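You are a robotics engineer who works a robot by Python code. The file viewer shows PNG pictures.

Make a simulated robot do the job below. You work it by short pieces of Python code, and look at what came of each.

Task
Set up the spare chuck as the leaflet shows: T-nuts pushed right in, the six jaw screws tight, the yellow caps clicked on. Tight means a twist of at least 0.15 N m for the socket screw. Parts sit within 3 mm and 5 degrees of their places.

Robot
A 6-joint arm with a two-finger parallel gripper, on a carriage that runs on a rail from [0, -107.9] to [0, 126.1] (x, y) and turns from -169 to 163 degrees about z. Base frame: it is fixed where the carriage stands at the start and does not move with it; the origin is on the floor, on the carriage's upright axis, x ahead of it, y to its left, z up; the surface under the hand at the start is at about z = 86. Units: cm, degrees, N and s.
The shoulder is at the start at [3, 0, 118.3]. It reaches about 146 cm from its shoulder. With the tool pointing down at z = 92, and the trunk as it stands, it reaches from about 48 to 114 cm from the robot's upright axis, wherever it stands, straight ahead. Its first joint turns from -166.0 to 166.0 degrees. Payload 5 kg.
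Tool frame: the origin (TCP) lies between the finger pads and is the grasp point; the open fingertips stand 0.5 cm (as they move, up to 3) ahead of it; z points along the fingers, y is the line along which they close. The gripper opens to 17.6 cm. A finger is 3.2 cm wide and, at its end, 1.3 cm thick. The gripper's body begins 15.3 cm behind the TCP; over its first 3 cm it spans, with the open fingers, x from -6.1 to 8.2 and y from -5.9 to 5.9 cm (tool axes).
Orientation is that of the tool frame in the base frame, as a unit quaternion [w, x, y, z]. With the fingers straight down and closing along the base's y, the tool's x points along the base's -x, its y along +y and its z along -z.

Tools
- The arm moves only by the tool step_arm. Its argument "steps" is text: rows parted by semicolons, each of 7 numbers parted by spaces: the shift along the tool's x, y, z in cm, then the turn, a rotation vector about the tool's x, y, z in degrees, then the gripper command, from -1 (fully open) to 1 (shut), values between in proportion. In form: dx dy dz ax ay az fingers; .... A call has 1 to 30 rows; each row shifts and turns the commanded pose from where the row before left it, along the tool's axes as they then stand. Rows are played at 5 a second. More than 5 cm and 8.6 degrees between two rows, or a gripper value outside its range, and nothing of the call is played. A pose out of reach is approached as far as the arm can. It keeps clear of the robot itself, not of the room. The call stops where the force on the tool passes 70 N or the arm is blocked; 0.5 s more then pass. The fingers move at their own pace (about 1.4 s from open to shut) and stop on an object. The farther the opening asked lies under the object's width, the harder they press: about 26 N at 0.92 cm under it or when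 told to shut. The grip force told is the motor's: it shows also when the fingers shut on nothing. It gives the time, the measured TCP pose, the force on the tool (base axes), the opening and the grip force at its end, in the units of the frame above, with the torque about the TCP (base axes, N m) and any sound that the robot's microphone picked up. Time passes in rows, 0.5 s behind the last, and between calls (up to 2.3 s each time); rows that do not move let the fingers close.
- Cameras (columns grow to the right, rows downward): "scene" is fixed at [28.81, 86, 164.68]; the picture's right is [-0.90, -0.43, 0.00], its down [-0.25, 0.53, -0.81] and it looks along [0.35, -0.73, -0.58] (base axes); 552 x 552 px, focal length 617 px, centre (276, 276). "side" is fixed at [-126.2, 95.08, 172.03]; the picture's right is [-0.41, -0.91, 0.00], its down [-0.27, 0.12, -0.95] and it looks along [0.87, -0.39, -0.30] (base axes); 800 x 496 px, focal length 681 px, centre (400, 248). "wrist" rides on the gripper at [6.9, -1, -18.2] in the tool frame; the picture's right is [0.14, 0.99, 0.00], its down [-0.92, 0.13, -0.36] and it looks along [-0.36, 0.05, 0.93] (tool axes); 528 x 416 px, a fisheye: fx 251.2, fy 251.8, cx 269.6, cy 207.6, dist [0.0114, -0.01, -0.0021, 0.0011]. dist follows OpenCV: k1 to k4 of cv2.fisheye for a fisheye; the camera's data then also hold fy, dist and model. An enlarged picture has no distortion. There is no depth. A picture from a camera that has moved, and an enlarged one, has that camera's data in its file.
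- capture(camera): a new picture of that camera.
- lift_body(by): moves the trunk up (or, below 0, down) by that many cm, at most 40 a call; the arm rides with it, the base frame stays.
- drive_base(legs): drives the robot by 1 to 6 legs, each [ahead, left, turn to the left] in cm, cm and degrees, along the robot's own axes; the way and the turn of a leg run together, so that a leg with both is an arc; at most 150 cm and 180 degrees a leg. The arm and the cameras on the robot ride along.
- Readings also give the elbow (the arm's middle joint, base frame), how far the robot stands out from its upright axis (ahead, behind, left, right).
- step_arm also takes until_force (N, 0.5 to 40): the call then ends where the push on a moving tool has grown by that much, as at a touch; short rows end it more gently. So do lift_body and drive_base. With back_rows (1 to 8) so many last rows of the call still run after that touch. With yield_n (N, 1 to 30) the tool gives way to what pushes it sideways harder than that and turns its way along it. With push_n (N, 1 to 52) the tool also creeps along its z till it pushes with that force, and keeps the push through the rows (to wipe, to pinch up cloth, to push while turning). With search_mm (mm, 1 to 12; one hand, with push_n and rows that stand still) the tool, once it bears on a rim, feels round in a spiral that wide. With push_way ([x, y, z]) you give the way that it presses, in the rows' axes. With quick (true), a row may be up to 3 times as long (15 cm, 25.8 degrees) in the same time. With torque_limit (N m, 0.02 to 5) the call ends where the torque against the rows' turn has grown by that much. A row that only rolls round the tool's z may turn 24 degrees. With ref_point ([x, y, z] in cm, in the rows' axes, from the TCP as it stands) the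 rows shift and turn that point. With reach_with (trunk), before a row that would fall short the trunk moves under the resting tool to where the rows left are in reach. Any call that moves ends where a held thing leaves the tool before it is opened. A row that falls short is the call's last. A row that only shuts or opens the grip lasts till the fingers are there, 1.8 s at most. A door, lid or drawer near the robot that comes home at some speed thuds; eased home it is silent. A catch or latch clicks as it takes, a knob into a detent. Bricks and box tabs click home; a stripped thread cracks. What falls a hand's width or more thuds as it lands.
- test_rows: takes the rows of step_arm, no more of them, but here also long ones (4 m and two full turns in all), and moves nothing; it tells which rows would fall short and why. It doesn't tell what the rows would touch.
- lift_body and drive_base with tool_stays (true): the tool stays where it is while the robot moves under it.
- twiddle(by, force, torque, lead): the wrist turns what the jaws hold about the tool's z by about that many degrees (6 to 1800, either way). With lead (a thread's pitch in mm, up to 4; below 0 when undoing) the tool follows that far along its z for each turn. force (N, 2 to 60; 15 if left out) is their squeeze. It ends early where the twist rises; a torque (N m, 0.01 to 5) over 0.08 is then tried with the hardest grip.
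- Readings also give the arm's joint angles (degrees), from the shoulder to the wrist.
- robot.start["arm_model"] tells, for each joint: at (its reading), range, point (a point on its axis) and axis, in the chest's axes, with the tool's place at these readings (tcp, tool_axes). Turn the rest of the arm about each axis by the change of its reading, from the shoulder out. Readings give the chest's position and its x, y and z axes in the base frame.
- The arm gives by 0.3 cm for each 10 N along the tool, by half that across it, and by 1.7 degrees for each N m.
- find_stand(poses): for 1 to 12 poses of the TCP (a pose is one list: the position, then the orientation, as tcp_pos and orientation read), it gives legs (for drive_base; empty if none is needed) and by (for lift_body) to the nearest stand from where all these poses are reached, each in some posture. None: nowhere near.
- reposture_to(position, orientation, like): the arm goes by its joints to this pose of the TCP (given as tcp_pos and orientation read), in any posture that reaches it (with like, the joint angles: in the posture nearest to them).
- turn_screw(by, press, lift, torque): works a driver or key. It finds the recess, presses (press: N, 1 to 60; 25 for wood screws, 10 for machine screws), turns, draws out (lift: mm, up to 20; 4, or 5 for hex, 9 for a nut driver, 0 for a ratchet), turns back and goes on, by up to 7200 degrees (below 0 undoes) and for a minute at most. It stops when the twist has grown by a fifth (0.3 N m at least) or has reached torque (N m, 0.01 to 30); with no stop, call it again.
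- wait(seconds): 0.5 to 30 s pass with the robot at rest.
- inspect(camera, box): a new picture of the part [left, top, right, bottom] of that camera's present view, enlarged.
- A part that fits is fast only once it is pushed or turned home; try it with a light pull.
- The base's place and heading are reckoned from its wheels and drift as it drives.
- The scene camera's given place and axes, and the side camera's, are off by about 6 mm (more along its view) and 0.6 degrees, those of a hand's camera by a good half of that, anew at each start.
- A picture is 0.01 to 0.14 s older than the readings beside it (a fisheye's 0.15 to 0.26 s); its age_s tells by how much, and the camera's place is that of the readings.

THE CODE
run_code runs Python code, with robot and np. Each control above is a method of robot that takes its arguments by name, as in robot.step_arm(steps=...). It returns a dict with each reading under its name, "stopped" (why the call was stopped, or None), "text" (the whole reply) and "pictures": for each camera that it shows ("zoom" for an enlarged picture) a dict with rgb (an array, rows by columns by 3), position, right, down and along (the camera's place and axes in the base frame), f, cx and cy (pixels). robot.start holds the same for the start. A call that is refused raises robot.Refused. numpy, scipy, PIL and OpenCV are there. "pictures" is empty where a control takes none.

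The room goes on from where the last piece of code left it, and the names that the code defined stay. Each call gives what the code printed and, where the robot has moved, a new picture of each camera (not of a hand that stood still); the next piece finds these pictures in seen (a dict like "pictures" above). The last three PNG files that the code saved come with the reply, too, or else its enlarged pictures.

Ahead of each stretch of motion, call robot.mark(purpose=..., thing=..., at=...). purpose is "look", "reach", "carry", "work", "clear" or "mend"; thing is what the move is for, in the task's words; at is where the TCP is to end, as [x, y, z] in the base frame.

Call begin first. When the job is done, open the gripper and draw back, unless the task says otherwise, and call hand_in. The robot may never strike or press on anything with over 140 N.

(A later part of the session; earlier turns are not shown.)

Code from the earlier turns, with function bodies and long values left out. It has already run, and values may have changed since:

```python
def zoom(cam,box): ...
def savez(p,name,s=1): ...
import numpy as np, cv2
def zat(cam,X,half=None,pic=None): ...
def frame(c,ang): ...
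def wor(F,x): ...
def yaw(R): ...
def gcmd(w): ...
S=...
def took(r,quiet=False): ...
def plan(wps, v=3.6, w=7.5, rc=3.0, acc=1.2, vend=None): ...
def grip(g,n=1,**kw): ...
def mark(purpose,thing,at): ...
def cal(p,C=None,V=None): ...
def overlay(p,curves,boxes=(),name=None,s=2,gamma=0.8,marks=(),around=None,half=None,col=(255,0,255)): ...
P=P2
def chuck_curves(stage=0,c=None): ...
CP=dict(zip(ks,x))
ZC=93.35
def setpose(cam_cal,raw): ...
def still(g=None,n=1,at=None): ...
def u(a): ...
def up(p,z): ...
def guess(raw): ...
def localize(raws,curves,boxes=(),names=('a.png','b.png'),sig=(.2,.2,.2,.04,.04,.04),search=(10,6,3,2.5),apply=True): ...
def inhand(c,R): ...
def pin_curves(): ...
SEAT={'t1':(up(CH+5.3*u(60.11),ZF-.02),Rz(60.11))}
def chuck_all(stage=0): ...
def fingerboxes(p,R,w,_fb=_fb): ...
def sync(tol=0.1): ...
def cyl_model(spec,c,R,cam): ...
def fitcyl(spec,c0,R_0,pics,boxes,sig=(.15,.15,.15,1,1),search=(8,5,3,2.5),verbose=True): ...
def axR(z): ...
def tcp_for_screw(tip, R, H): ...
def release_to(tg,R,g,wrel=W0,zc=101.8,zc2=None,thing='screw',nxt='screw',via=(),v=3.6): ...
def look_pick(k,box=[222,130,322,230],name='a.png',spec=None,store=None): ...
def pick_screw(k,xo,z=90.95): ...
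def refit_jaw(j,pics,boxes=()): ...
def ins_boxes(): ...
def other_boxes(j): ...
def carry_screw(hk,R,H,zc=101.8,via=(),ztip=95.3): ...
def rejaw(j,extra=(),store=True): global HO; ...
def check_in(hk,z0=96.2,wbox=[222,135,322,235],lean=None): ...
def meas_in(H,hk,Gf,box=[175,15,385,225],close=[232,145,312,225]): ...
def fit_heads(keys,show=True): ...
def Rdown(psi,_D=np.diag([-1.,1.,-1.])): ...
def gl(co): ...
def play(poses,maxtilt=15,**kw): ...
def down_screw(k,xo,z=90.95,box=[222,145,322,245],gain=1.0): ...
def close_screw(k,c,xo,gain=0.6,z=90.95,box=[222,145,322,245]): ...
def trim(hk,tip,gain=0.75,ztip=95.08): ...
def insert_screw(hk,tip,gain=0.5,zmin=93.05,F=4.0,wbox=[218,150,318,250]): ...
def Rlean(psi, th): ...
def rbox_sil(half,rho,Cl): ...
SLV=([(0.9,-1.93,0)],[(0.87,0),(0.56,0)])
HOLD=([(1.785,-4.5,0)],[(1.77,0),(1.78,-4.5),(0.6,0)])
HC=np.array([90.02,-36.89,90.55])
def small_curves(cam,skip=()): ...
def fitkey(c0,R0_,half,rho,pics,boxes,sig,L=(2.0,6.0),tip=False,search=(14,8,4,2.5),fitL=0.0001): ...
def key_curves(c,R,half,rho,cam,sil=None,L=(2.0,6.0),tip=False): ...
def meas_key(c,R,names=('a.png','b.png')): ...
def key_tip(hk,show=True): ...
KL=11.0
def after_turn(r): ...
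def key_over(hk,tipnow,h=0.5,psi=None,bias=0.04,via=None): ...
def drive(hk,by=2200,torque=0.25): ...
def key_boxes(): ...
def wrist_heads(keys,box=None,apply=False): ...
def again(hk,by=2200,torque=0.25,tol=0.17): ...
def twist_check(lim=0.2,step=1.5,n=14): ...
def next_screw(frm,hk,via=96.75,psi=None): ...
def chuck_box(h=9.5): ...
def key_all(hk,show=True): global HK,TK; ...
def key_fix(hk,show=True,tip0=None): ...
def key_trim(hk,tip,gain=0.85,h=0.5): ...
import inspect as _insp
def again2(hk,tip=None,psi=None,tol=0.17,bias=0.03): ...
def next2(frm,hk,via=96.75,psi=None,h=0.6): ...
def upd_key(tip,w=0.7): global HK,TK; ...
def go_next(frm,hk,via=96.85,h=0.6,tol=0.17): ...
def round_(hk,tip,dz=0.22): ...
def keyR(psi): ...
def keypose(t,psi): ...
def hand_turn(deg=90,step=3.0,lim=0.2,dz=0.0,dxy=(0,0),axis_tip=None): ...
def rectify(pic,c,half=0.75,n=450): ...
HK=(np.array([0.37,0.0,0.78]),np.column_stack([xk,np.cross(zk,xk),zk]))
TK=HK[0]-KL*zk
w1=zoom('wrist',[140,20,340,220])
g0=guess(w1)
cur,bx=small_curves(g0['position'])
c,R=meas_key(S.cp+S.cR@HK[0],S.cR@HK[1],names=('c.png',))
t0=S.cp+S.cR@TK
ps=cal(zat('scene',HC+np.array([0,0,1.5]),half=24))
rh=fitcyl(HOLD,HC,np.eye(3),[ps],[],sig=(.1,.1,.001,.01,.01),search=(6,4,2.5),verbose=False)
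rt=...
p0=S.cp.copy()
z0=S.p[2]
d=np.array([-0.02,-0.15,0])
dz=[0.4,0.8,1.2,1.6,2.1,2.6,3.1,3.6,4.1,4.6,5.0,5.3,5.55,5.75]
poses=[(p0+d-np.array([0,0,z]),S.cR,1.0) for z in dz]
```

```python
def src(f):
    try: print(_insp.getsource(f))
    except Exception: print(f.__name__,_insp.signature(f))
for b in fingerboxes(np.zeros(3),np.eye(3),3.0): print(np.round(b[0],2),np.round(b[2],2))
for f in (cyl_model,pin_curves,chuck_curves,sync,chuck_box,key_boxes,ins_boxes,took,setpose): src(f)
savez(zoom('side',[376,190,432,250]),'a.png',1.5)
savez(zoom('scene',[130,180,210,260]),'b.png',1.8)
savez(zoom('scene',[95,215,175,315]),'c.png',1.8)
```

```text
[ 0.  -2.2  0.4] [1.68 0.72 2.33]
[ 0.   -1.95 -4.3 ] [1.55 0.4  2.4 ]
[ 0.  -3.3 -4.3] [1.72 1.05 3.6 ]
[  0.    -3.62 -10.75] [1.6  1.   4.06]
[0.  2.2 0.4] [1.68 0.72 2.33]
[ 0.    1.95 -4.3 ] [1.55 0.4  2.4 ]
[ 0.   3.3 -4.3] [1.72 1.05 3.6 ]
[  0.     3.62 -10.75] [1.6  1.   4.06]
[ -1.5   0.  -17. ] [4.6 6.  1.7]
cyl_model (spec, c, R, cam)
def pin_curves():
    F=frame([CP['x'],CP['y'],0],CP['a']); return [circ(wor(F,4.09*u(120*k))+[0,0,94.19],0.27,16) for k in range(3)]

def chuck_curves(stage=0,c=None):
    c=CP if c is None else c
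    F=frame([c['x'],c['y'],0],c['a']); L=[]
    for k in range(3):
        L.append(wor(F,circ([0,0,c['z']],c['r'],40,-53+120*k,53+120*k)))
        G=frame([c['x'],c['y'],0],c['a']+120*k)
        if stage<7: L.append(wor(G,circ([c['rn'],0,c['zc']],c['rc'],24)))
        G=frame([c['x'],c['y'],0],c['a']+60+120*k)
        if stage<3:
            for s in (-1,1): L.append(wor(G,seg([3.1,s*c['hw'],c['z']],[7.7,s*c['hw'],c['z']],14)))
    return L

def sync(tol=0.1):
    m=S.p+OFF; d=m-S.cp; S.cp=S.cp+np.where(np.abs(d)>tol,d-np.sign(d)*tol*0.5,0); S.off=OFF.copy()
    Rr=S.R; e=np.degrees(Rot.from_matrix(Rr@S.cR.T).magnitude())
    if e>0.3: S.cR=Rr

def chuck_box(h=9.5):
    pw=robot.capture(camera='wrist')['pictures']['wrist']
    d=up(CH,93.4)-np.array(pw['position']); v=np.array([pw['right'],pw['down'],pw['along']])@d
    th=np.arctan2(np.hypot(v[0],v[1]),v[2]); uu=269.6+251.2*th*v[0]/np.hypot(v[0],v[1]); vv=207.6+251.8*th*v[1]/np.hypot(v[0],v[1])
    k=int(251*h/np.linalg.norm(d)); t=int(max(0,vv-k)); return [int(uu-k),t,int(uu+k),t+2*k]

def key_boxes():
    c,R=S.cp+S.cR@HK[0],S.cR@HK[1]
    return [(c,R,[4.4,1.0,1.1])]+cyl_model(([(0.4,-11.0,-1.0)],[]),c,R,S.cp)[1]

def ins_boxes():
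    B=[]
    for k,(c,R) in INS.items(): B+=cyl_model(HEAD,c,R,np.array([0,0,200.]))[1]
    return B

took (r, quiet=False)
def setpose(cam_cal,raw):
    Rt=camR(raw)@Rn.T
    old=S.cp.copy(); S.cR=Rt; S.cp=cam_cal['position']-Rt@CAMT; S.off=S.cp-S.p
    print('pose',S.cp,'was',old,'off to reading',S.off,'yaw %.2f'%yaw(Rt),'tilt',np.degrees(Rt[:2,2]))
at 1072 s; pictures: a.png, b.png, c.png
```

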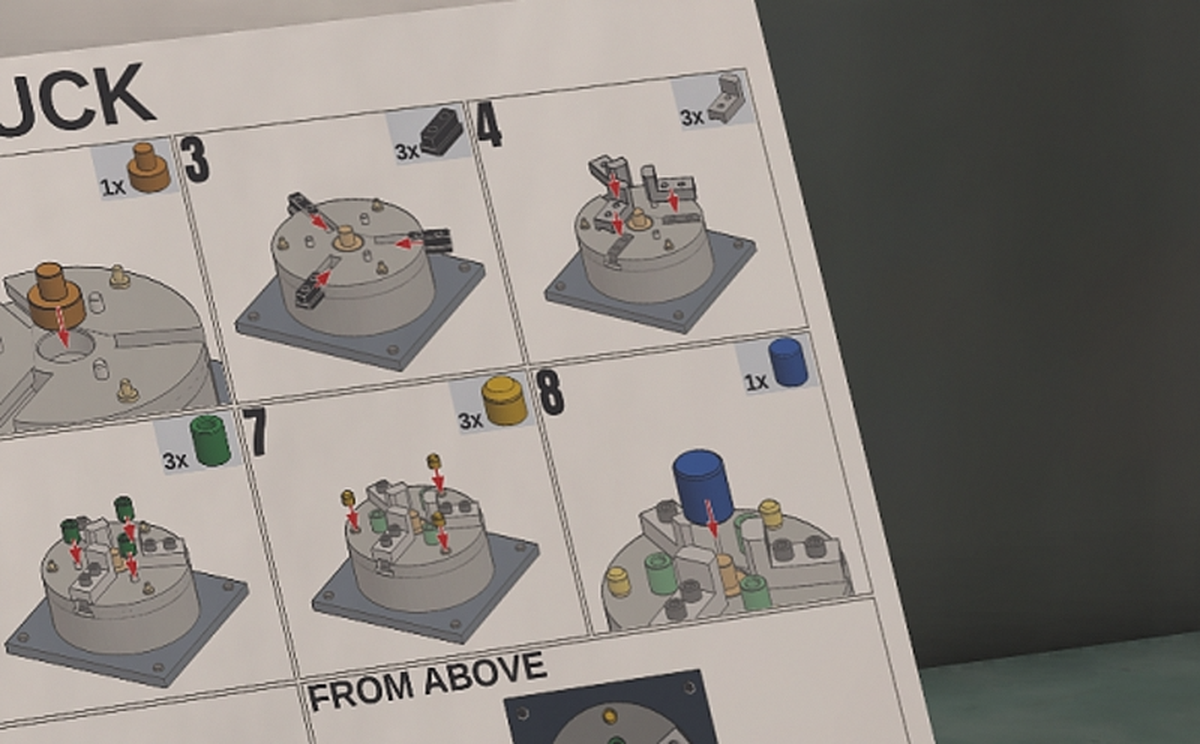

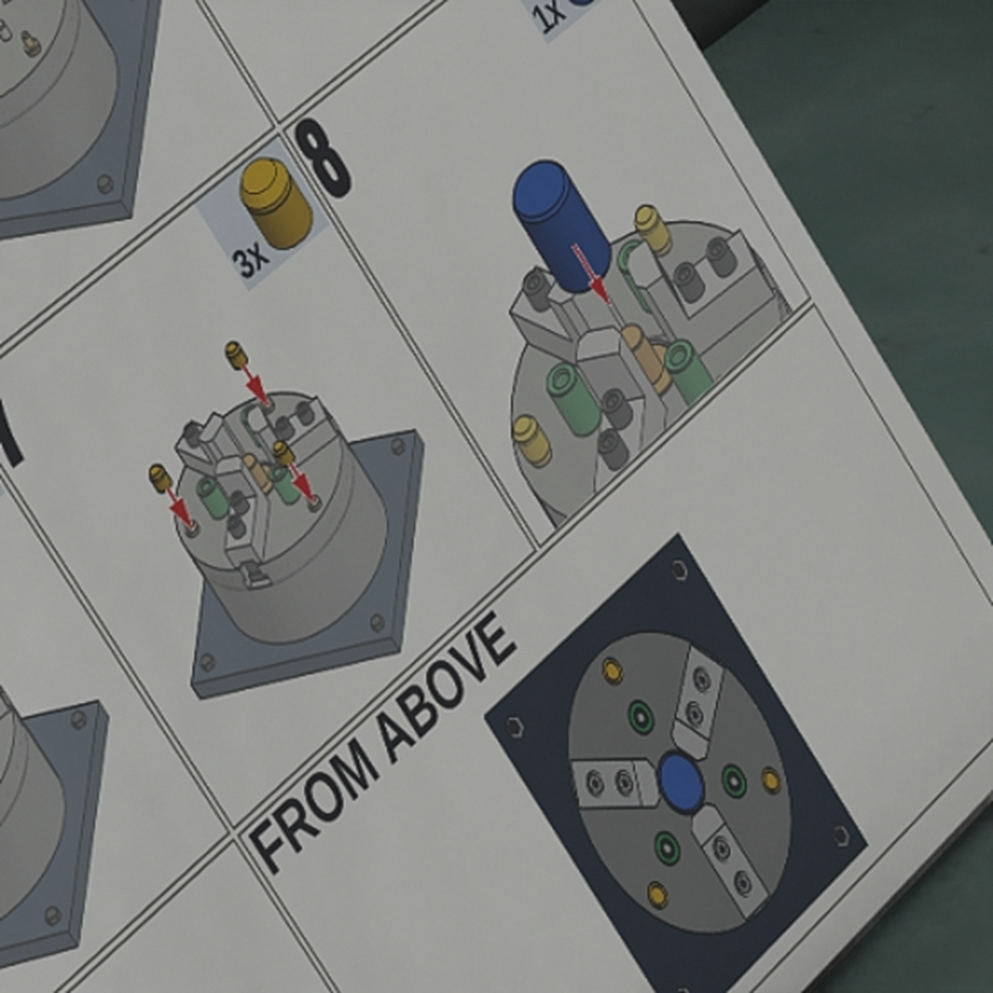

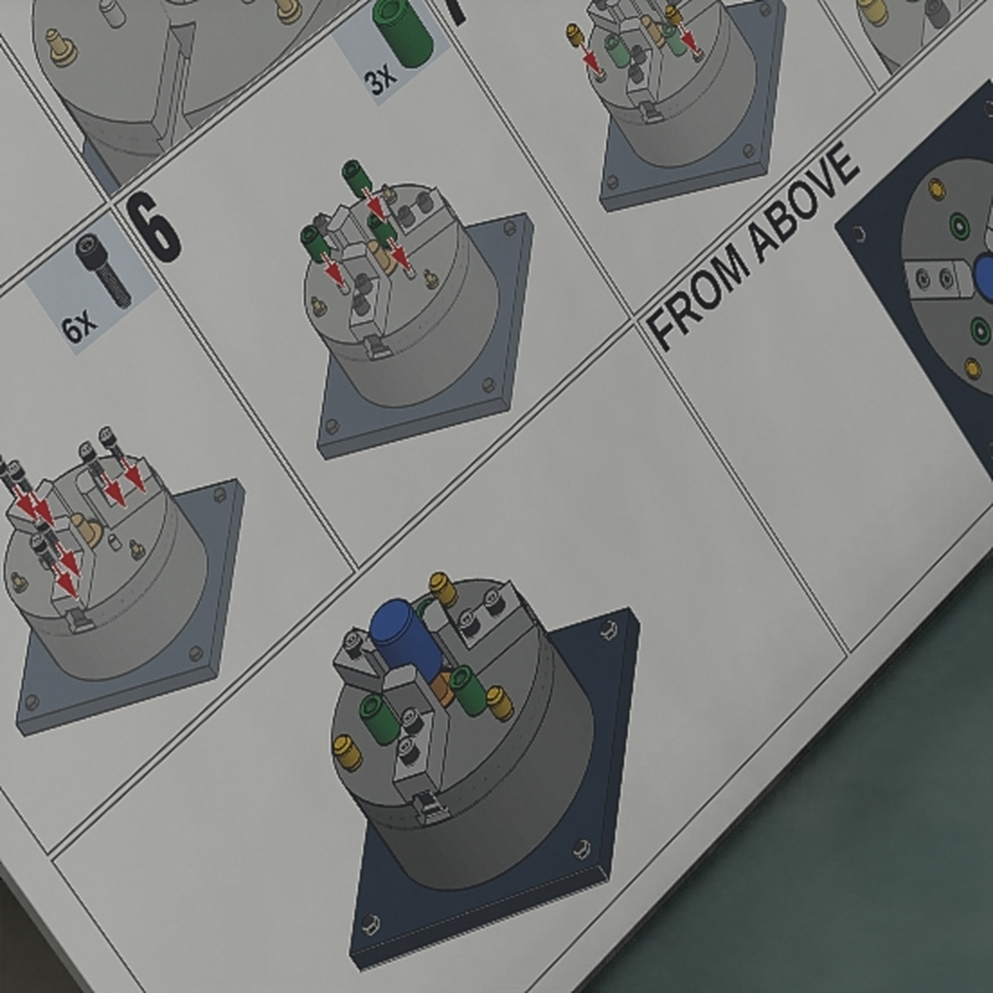

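```python
PT={k:(np.array(P[k],float),np.eye(3)) for k in ('g1','g2','g3','ycap1','ycap2','ycap3','blue')}
XO=0.8
def hover_pose(k,psi,z,xo=XO):
    R=Rdown(psi); p=up(PT[k][0][:2],z)-R@np.array([xo,0,0]); return p,R
tg,R=hover_pose('g3',-90,91.9)
mark('clear','key',up(S.cp[:2],102.0))
grip(gcmd(3.0),n=1); sync()
mark('reach','green sleeve',tg)
p0=S.cp.copy()
poses=plan([(p0-S.cR[:,2]*4.4,None,None),(up(tg[:2],102.0),R,None),(tg,R,None)],rc=1.0,v=3.0)
print([tuple(q[0].round(1).tolist()) for q in poses])
```

```text
t=1072.3 p [ 89.99 -37.46  97.9 ] yaw -90.16 tilt 1.87 F [0.0, 1.1, 0.4] M [0.0, 0.01, -0.03] w 2.93 gf 0.0 q7 68.9 | stop: None | mean force: [-0.21, -0.04, 0.11] joints allow a turn about the tool's z of: [100.0, -240.0]
[(90.0, -37.5, 98.6), (90.0, -37.4, 100.4), (89.2, -37.1, 102.2), (86.7, -36.3, 102.1), (84.1, -35.5, 102.0), (83.6, -35.3, 99.9), (83.6, -35.3, 97.2), (83.6, -35.3, 94.5), (83.6, -35.3, 92.7), (83.6, -35.3, 91.9)]
at 1072 s; pictures: scene, wrist, side
```

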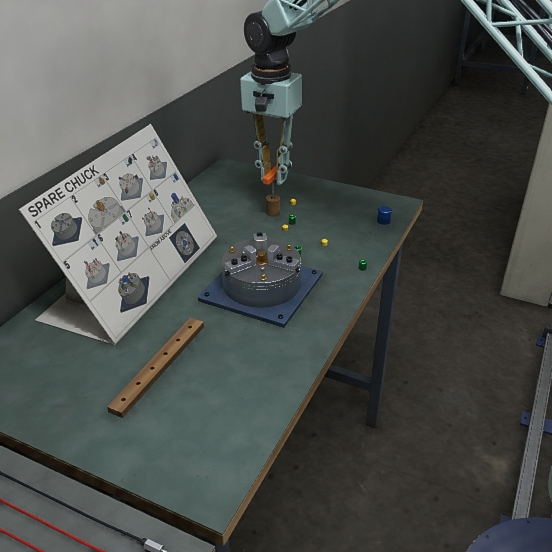

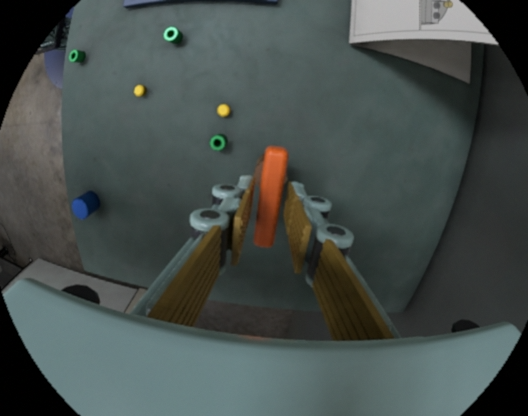

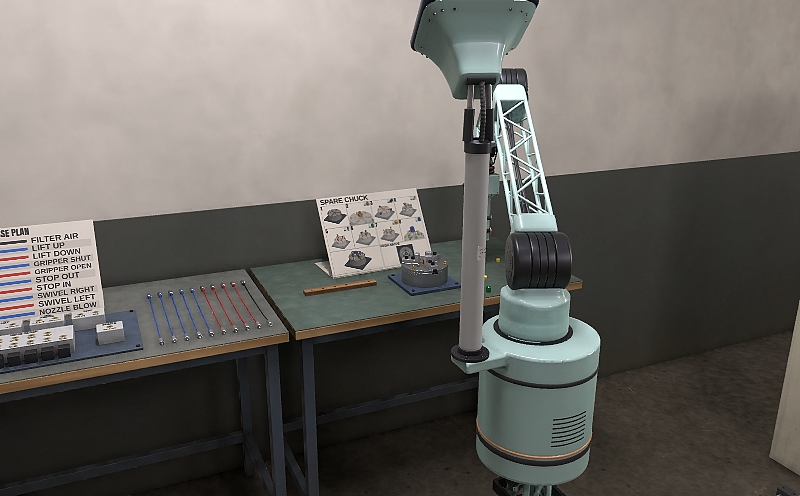

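```python
poses=plan([(p0-S.cR[:,2]*5.0,None,None),(up(tg[:2],102.2),R,None),(tg,R,None)],rc=0.9,v=3.0)
print([tuple(q[0].round(1).tolist()) for q in poses])
assert all(q[0][2]>101.6 for q in poses if 84.2<q[0][0]<89.8)
r=play(poses+still(n=3,at=poses[-1])); sync()
c=look_pick('g3',spec=SLV,store=PT)
```

```text
[(90.0, -37.5, 98.7), (90.0, -37.4, 100.6), (89.5, -37.2, 102.8), (86.9, -36.4, 102.6), (84.3, -35.5, 102.3), (83.6, -35.3, 100.2), (83.6, -35.3, 97.4), (83.6, -35.3, 94.6), (83.6, -35.3, 92.7), (83.6, -35.3, 91.9)]
t=1075.3 p [ 83.54 -35.33  91.81] yaw -90.00 tilt 0.16 F [0.8, -0.2, -0.3] M [-0.02, -0.01, 0.01] w 2.97 gf 0.0 q7 66.7 | stop: None | mean force: [-0.43, 0.02, -0.4] joints allow a turn about the tool's z of: [100.0, -230.0]
fit n=81 inl=0.68 med=0.46px x [ 0.001 -0.179 -0.002 -0.    -0.   ] sd [0.003 0.004 0.01  0.01  0.01 ]
cyl at [ 83.556 -34.665  87.964] axis lean [-0.  0.]
in hand [0.715 0.001 3.796]
at 1075 s; pictures: scene, wrist, side, a.png
```

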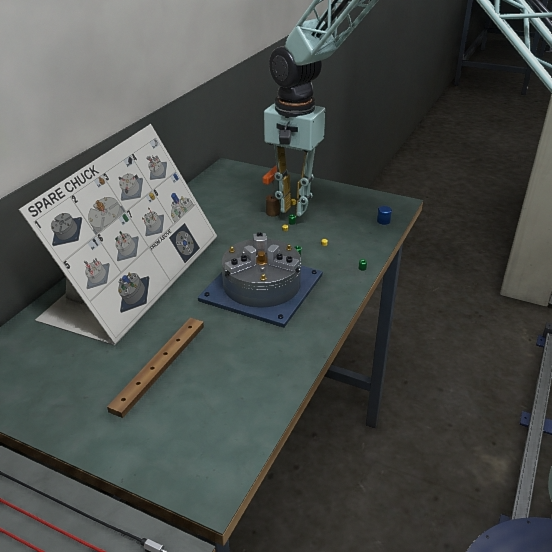

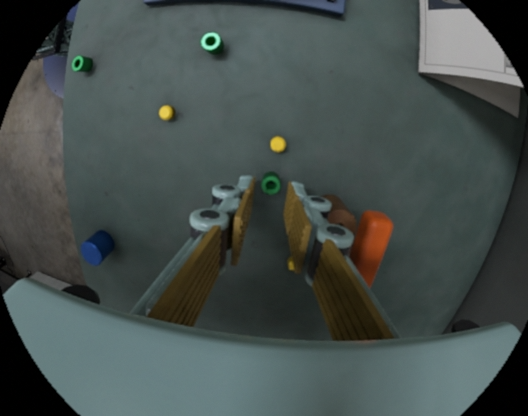

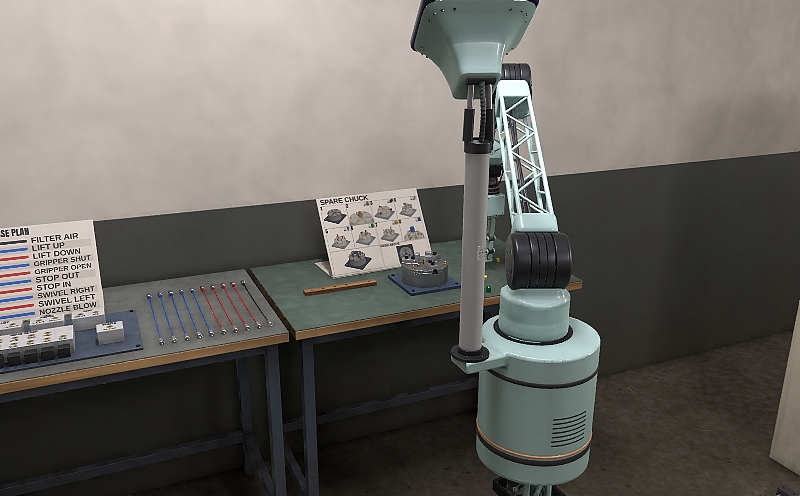

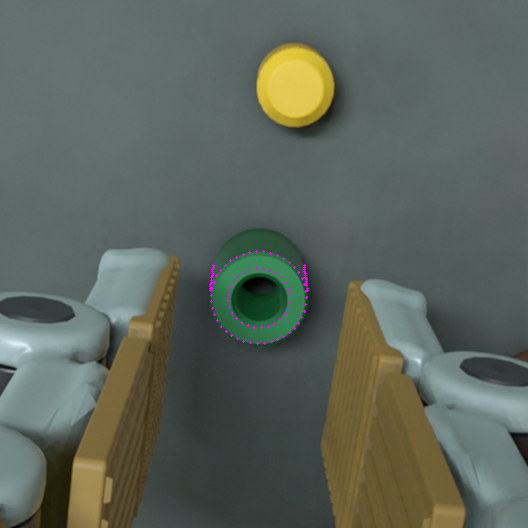

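```python
def take(k,c,spec,z,xo=0.85,thing='green sleeve',close=True,g=1.0):
    R=S.cR; d=(c[2]-z)/R[2,2]
    tg=c-R@np.array([xo,0,d]); tg[2]=z
    mark('reach',thing,tg)
    poses=plan([(tg,None,None)],v=1.5)
    poses=poses+still(n=1,at=poses[-1])
    if close: poses+=still(g=g,n=2,at=poses[-1])
    play(poses); sync()
    return held(spec,c)
def held(spec,c,R0_=None,box=[228,150,318,240],name='a.png',sig=(.15,.15,.03,2,2)):
    g=guess(zoom('wrist',box))
    res=fitcyl(spec,c,np.eye(3) if R0_ is None else R0_,[g],fingerboxes(S.cp,S.cR,S.last['width']),sig=sig,search=(12,8,5,3,2.5),verbose=False)
    overlay(*res[2][0],name=name,s=1.5)
    H=inhand(res[0],res[1]); print('in hand',H[0],'axis',np.degrees(H[1][:2,2])); return H
HP=take('g3',c,SLV,89.55)
savez(zat('scene',up(c[:2],88),half=18),'b.png',1.2)
```

```text
t=1077.2 p [ 83.54 -35.39  89.69] yaw -90.00 tilt 0.00 F [0.4, 0.8, 1.8] M [0.02, 0.0, 0.0] w 1.75 gf 26.0 q7 66.6 | stop: None | mean force: [-0.12, 0.32, 0.35] joints allow a turn about the tool's z of: [100.0, -230.0]
in hand [ 0.761 -0.035  1.581] axis [-2.383 -1.293]
at 1077 s; pictures: scene, wrist, side, a.png, b.png
```

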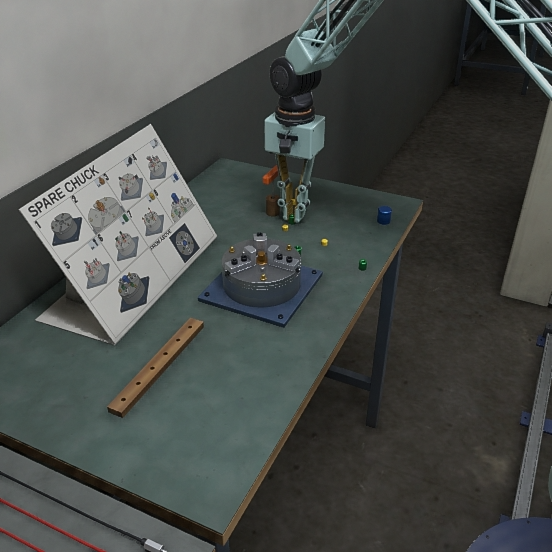

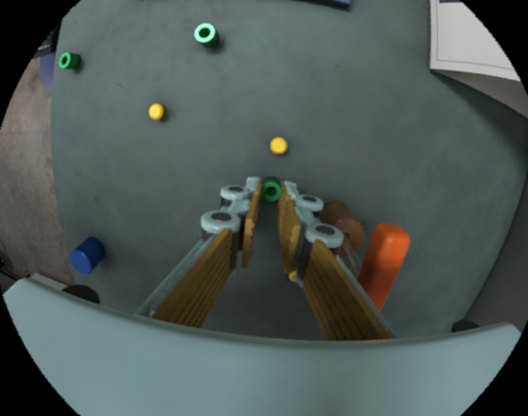

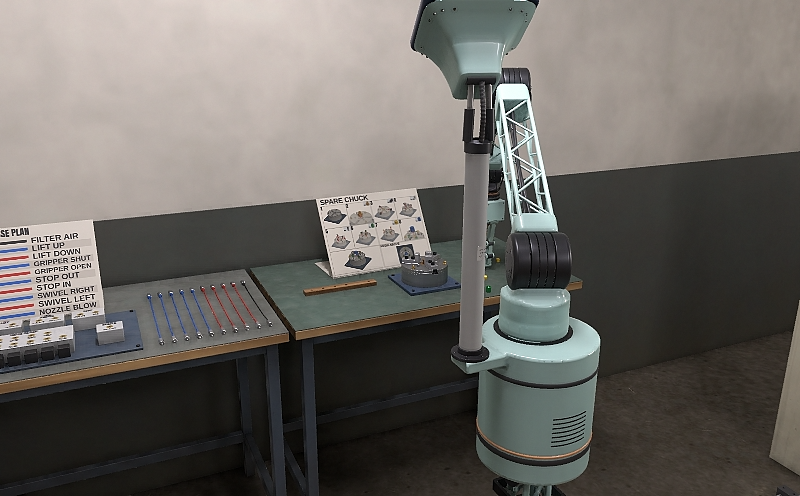

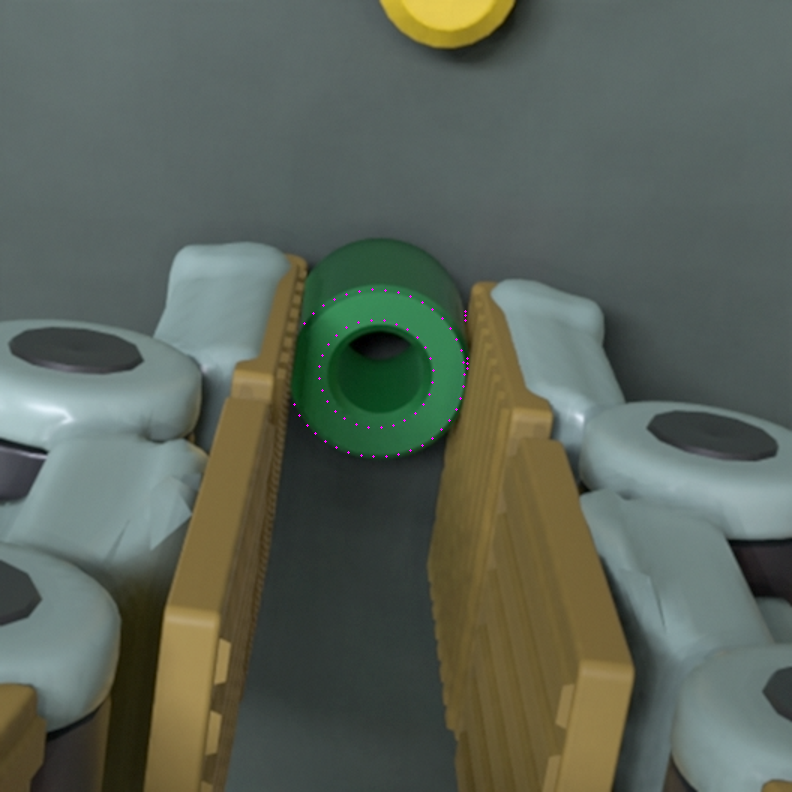

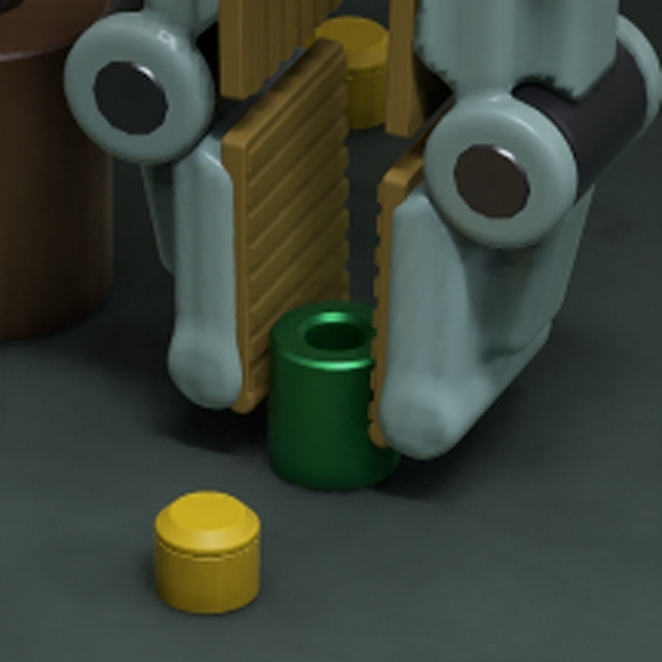

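```python
Fc=frame([CP['x'],CP['y'],0],CP['a'])
PIN={n:wor(Fc,4.09*u(a))+np.array([0,0,94.19]) for n,a in (('C',0),('A',120),('B',-120))}
NIP={n:wor(Fc,CP['rn']*u(a))+np.array([0,0,94.43]) for n,a in (('C',0),('A',120),('B',-120))}
AZ={'C':0,'A':120,'B':-120}
print(PIN,NIP,CP)
for j in ('j1','j2','j3'): pass
SEAT['j1']=(SEAT['j1'][0]+np.array([-0.164,0,0]),SEAT['j1'][1])
DONE={}   # parts set on the chuck: name -> (spec, top centre)
def done_boxes(): return [b for k,(sp,c_) in DONE.items() for b in cyl_model(sp,c_,np.eye(3),np.array([0,0,200.]))[1]]
def carry_part(H,L,tgt,psi,h,thing,zc=None,lift=4.0,via=(),v=3.6):
    """bring the part's bottom h above tgt"""
    R=Rdown(psi); top=tgt+np.array([0,0,h+L]); tg=top-R@H[0]
    mark('carry',thing,tg); p0=S.cp.copy(); zc=zc or tg[2]+1.3
    dirn=(tg-p0)[:2]; dist=np.linalg.norm(dirn); dirn/=dist
    wps=[(p0+np.array([0,0,lift]),None,None)]+list(via)+[(up(tg[:2],zc),R,None),(tg,R,None)]
    poses=plan(wps,rc=1.5,v=v)
    print(len(poses),[tuple((q[0]+q[1]@H[0]-[0,0,L]).round(1).tolist())+(round(yaw(q[1])),) for q in poses])
    return poses
HP=(HP[0],np.diag([1.,-1,-1]))
poses=carry_part(HP,1.95,PIN['B'],-120,2.0,'green sleeve',via=[(np.array([79.0,-21.0,100.3]),Rdown(-113),None)])
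```

```text
{'C': array([82.083, -6.96 , 94.19 ]), 'A': array([75.941, -3.43 , 94.19 ]), 'B': array([ 75.955, -10.514,  94.19 ])} {'C': array([84.992, -6.955, 94.43 ]), 'A': array([74.482, -0.913, 94.43 ]), 'B': array([ 74.505, -13.036,  94.43 ])} {'r': 8.2, 'z': 93.35, 'zc': np.float64(93.6296313358254), 'rc': np.float64(0.5902431996567961), 'rn': np.float64(6.999290094220762), 'hw': np.float64(0.6969980886666887), 'x': 77.993, 'y': -6.968, 'a': 0.11}
12 [(83.5, -34.8, 86.8, -90), (83.5, -34.7, 88.8, -90), (83.0, -33.1, 90.8, -93), (82.2, -30.1, 92.2, -97), (81.3, -27.1, 93.6, -102), (80.4, -24.1, 95.0, -107), (79.5, -21.2, 96.3, -112), (78.5, -18.0, 96.9, -115), (77.4, -14.8, 97.2, -117), (76.4, -11.9, 97.4, -119), (76.0, -10.5, 97.0, -120), (76.0, -10.5, 96.2, -120)]
at 1077 s; pictures: none, as the robot has not moved
```

```python
SLV2=([(0.9,-1.93,0)],[(0.87,0),(0.56,0),(0.88,-1.94)])
def hover_part(H,spec,L,tgt,fixed=('scene','side'),stage=0,close=[226,140,322,236],sigR=1.0,loc_=True,box=None):
    w1=zoom('wrist',box or chuck_box()); w2=zoom('wrist',close)
    cur,bx=chuck_all()
    c=S.cp+S.cR@H[0]; R=S.cR@H[1]
    _,Bs=cyl_model(spec,c,R,S.cp)
    extra=ins_boxes()+done_boxes()
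    out=localize([w1,w2],cur,bx+Bs+extra,names=(None,None),search=(12,6,3,2.5))
    c=S.cp+S.cR@H[0]; R=S.cR@H[1]
    FB=fingerboxes(S.cp,S.cR,S.last['width'])
    rw=fitcyl(spec,c,R,[out[1]],FB,sig=(.08,.08,.02,sigR,sigR),verbose=False)
    bw=rw[0]-L*rw[1][:,2]
    mid=up(tgt[:2],(tgt[2]+bw[2])/2+0.5)
    pf={'scene':cal(zat('scene',mid,half=18)),'side':cal(zat('side',mid,half=26))}
    res=fitcyl(spec,rw[0],rw[1],[out[1]]+[pf[n] for n in fixed],FB+bx+extra,sig=(.08,.08,.05,sigR,sigR),search=(6,4,2.5),verbose=False)
    b=res[0]-L*res[1][:,2]
    print('in hand',inhand(res[0],res[1])[0],'lean',np.degrees(res[1][:2,2]),'| bottom-target: wrist',bw-tgt,'all',b-tgt)
    for pic,nm in ((out[0],'a.png'),(pf['scene'],'b.png'),(pf['side'],'c.png')):
        Lc,B=cyl_model(spec,res[0],res[1],pic['position'])
        overlay(pic,cur+Lc,FB+bx+B+extra,name=nm,s=1.5 if nm!='c.png' else 1.2)
    return res,b,bw
r=play(poses+still(n=3,at=poses[-1])); sync()
res,b,bw=hover_part(HP,SLV2,1.95,PIN['B'])
```

```text
t=1080.3 p [ 75.62 -11.06  99.89] yaw -120.00 tilt 0.26 F [-0.1, 0.1, -0.3] M [0.01, -0.04, 0.01] w 1.75 gf 25.2 q7 111.2 | stop: None | mean force: [0.27, -0.03, -0.11] joints allow a turn about the tool's z of: [60.0, -280.0]
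fit n=758 inl=0.74 med=0.48px x [ 0.07   0.154  0.044  0.054 -0.002  0.049] sd [0.011 0.011 0.005 0.025 0.025 0.012]
pose [ 75.674 -11.036  99.766] was [ 75.604 -11.19   99.721] off to reading [ 0.054  0.024 -0.124] yaw -120.08 tilt [0.196 0.073]
in hand [ 0.738 -0.03   1.692] lean [-1.231 -1.043] | bottom-target: wrist [0.123 0.189 2.041] all [0.11  0.169 1.936]
at 1080 s; pictures: scene, wrist, side, a.png, b.png, c.png
```

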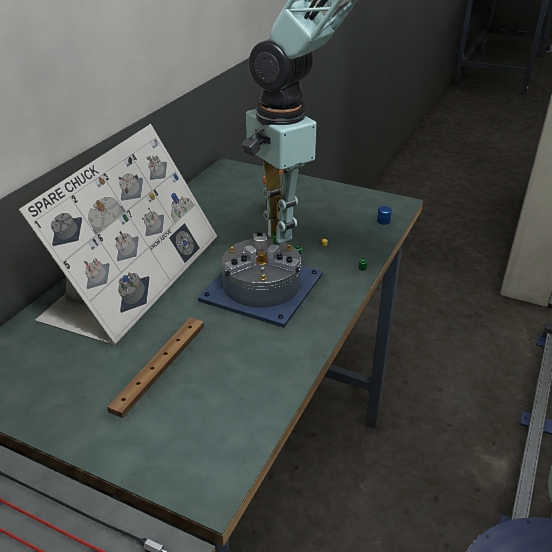

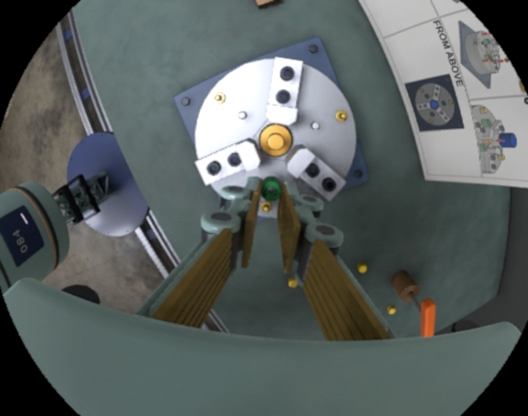

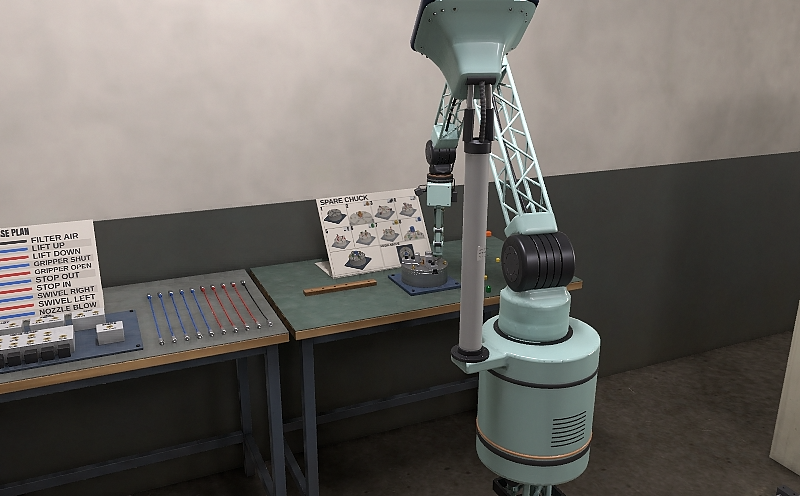

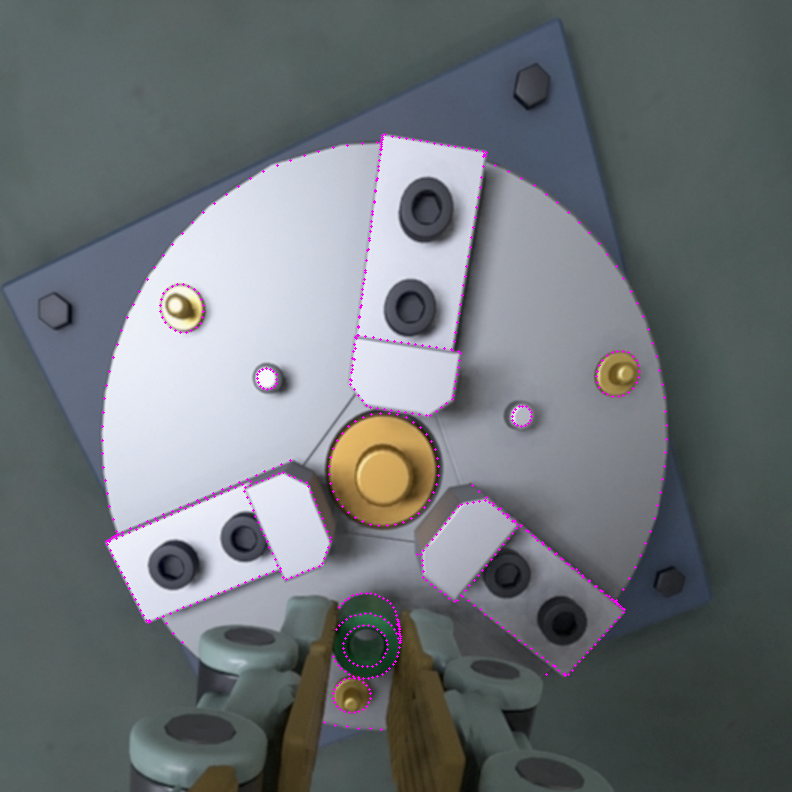

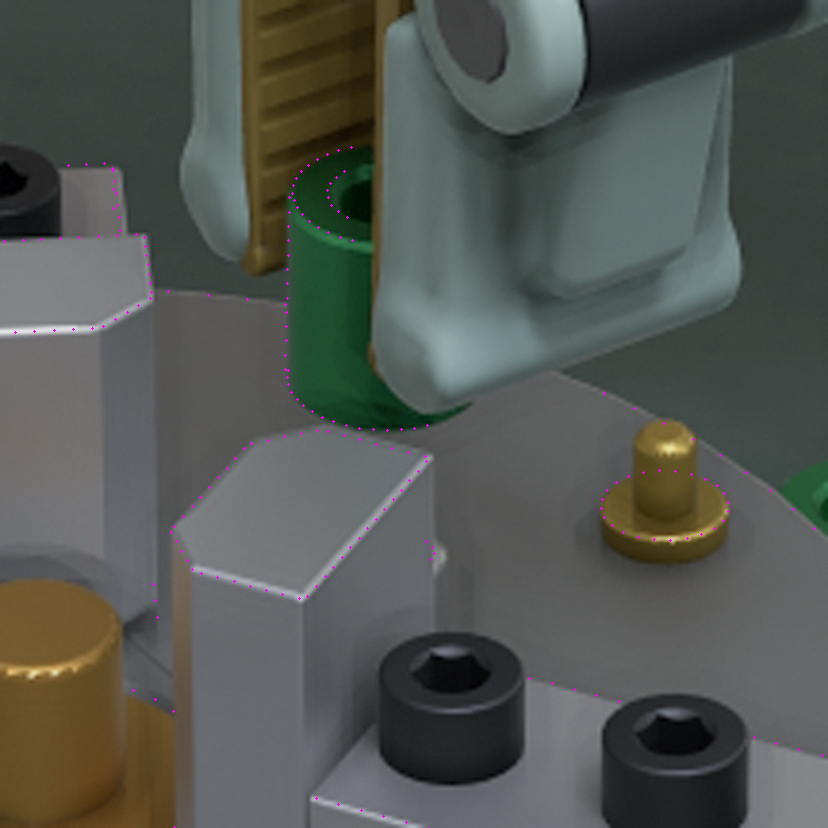

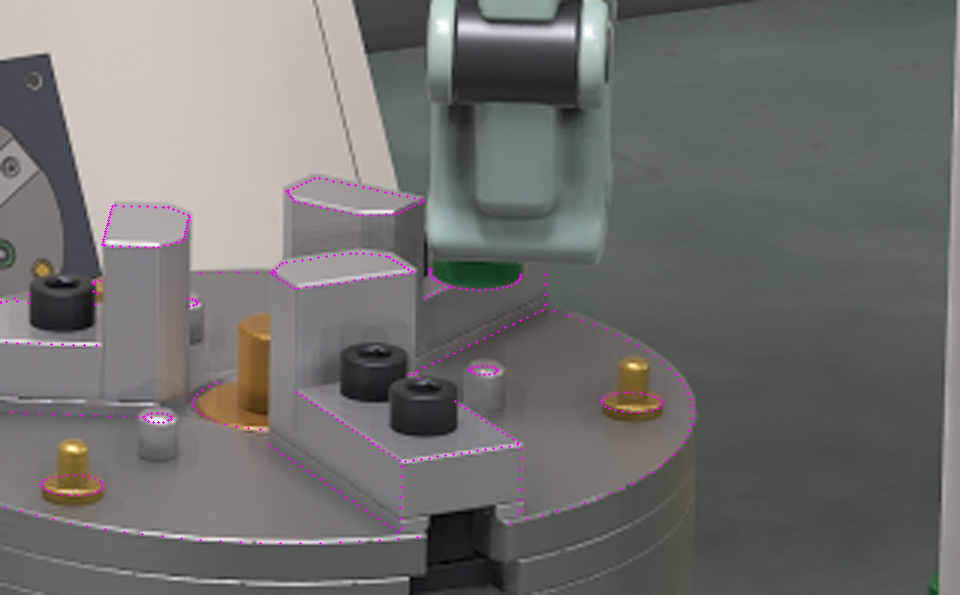

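```python
def lower_part(b,tgt,h,thing,gain=0.9,R=None):
    d=(tgt-b)*gain; d[2]=tgt[2]+h-b[2]; tg=S.cp+d; mark('carry',thing,tg)
    R=S.cR if R is None else R
    mid=S.cp+d*np.array([0.8,0.8,0.45])
    poses=[(mid,R,S.g),(tg,R,S.g)] if abs(d[2])>0.8 else [(tg,R,S.g)]
    return play(poses+poses[-1:]*2)
HP=(inhand(res[0],res[1])[0],HP[1])
r=lower_part(b,PIN['B'],0.35,'green sleeve')
res,b,bw=hover_part(HP,SLV2,1.95,PIN['B'])
```

```text
t=1081.2 p [ 75.58 -11.17  98.11] yaw -120.00 tilt 0.26 F [0.9, 0.2, 0.0] M [0.03, 0.0, 0.0] w 1.75 gf 25.9 q7 111.1 | stop: None | mean force: [0.37, -0.18, -0.7] joints allow a turn about the tool's z of: [60.0, -280.0]
fit n=758 inl=0.72 med=0.46px x [ 0.02  -0.09  -0.094  0.092  0.069  0.02 ] sd [0.009 0.01  0.005 0.025 0.024 0.012]
pose [ 75.595 -11.278  98.086] was [ 75.575 -11.188  98.18 ] off to reading [ 0.015 -0.108 -0.024] yaw -120.03 tilt [ 0.217 -0.014]
in hand [ 0.727 -0.033  1.719] lean [-1.246 -1.532] | bottom-target: wrist [ 0.028 -0.063  0.247] all [ 0.025 -0.067  0.229]
at 1081 s; pictures: scene, wrist, side, a.png, b.png, c.png
```

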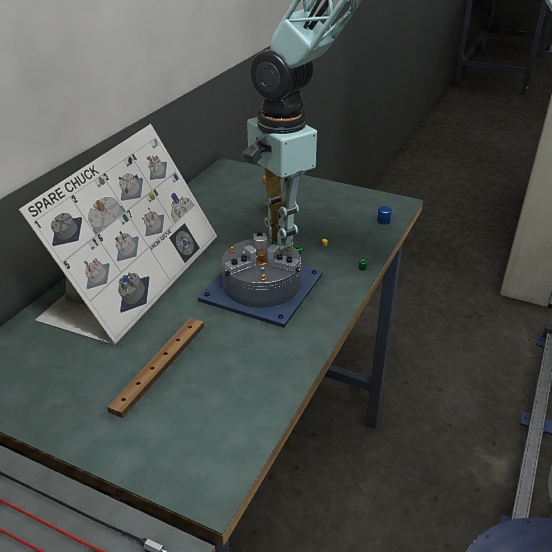

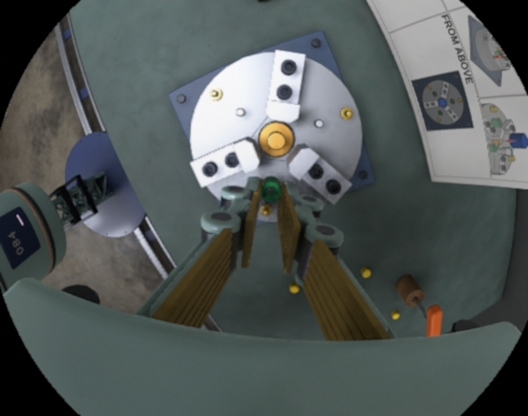

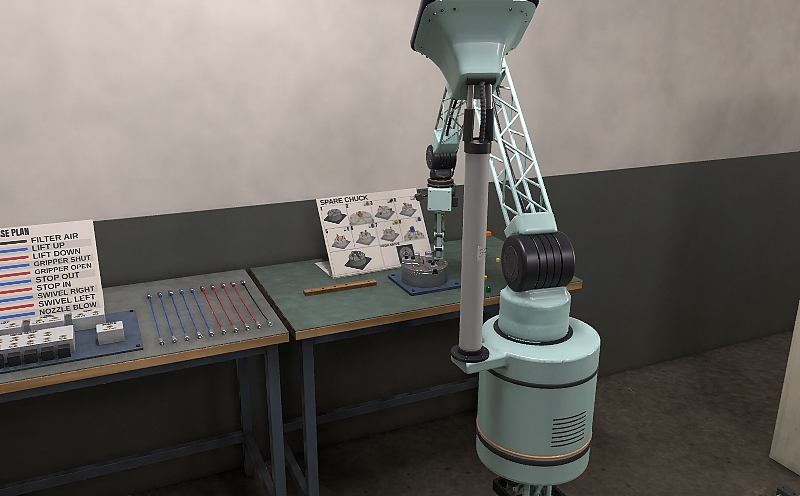

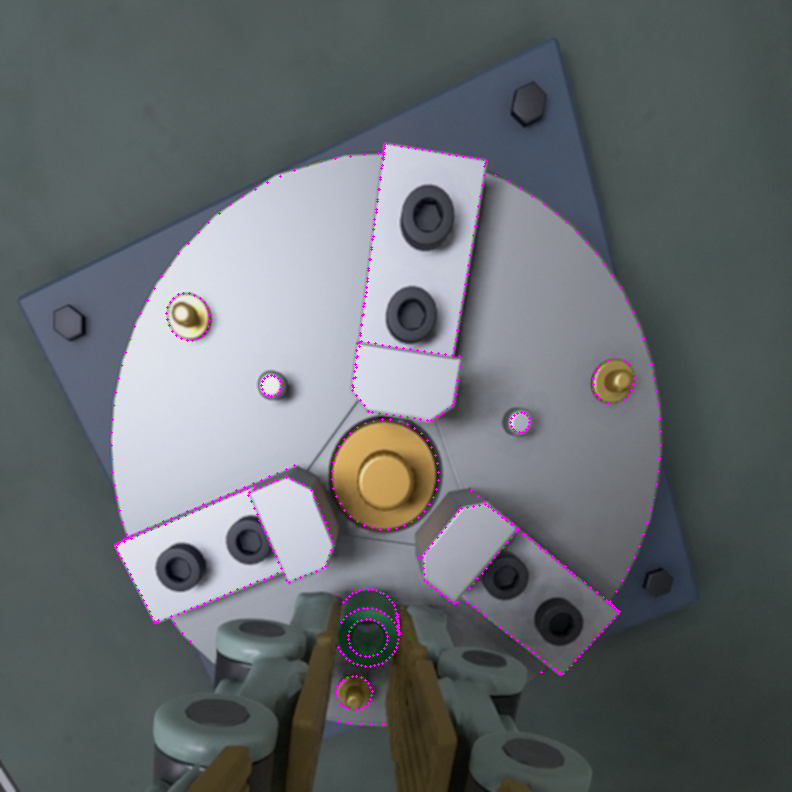

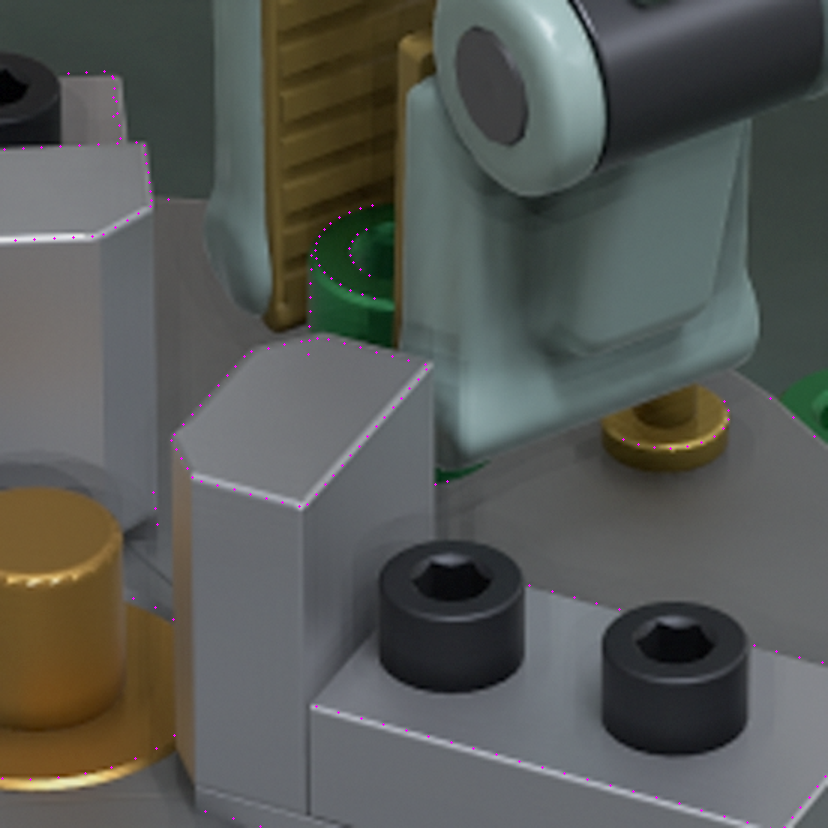

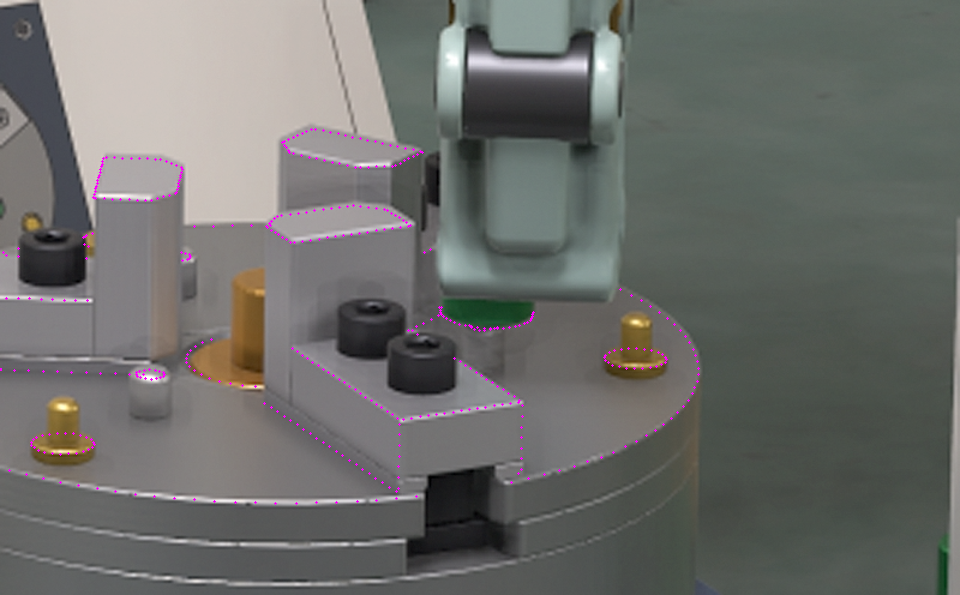

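```python
def seat_part(b,tgt,zb,thing,gain=0.6,F=5.0,over=0.2,step=0.25):
    """lower until the bottom reaches zb"""
    d=(tgt-b)*gain; d[2]=0; p0=S.cp.copy(); z0=S.p[2]; tot=b[2]-zb+over
    n=max(3,int(np.ceil(tot/step)))
    poses=[(p0+d-np.array([0,0,z]),S.cR,S.g) for z in np.linspace(0,tot,n+1)[1:]]
    mark('carry',thing,poses[-1][0])
    r=play(poses+poses[-1:],until_force=F); sync()
    print('down',z0-S.p[2],'bottom z',b[2]-(z0-S.p[2]))
    savez(zat('scene',up(tgt[:2],95),half=18),'b.png',1.2); savez(zat('side',up(tgt[:2],95),half=26),'c.png',1.2); savez(zoom('wrist',[226,140,322,236]),'a.png',1.2)
    return r
r=seat_part(b,PIN['B'],ZC,'green sleeve')
```

```text
t=1082.8 p [ 75.53 -11.16  97.1 ] yaw -120.00 tilt 0.26 F [0.1, -0.2, -0.3] M [0.02, 0.0, -0.01] w 1.75 gf 25.3 q7 111.0 | stop: None | joints allow a turn about the tool's z of: [60.0, -280.0]
down 1.0100000000000051 bottom z 93.40886772567951
at 1083 s; pictures: scene, wrist, side, b.png, c.png, a.png
```

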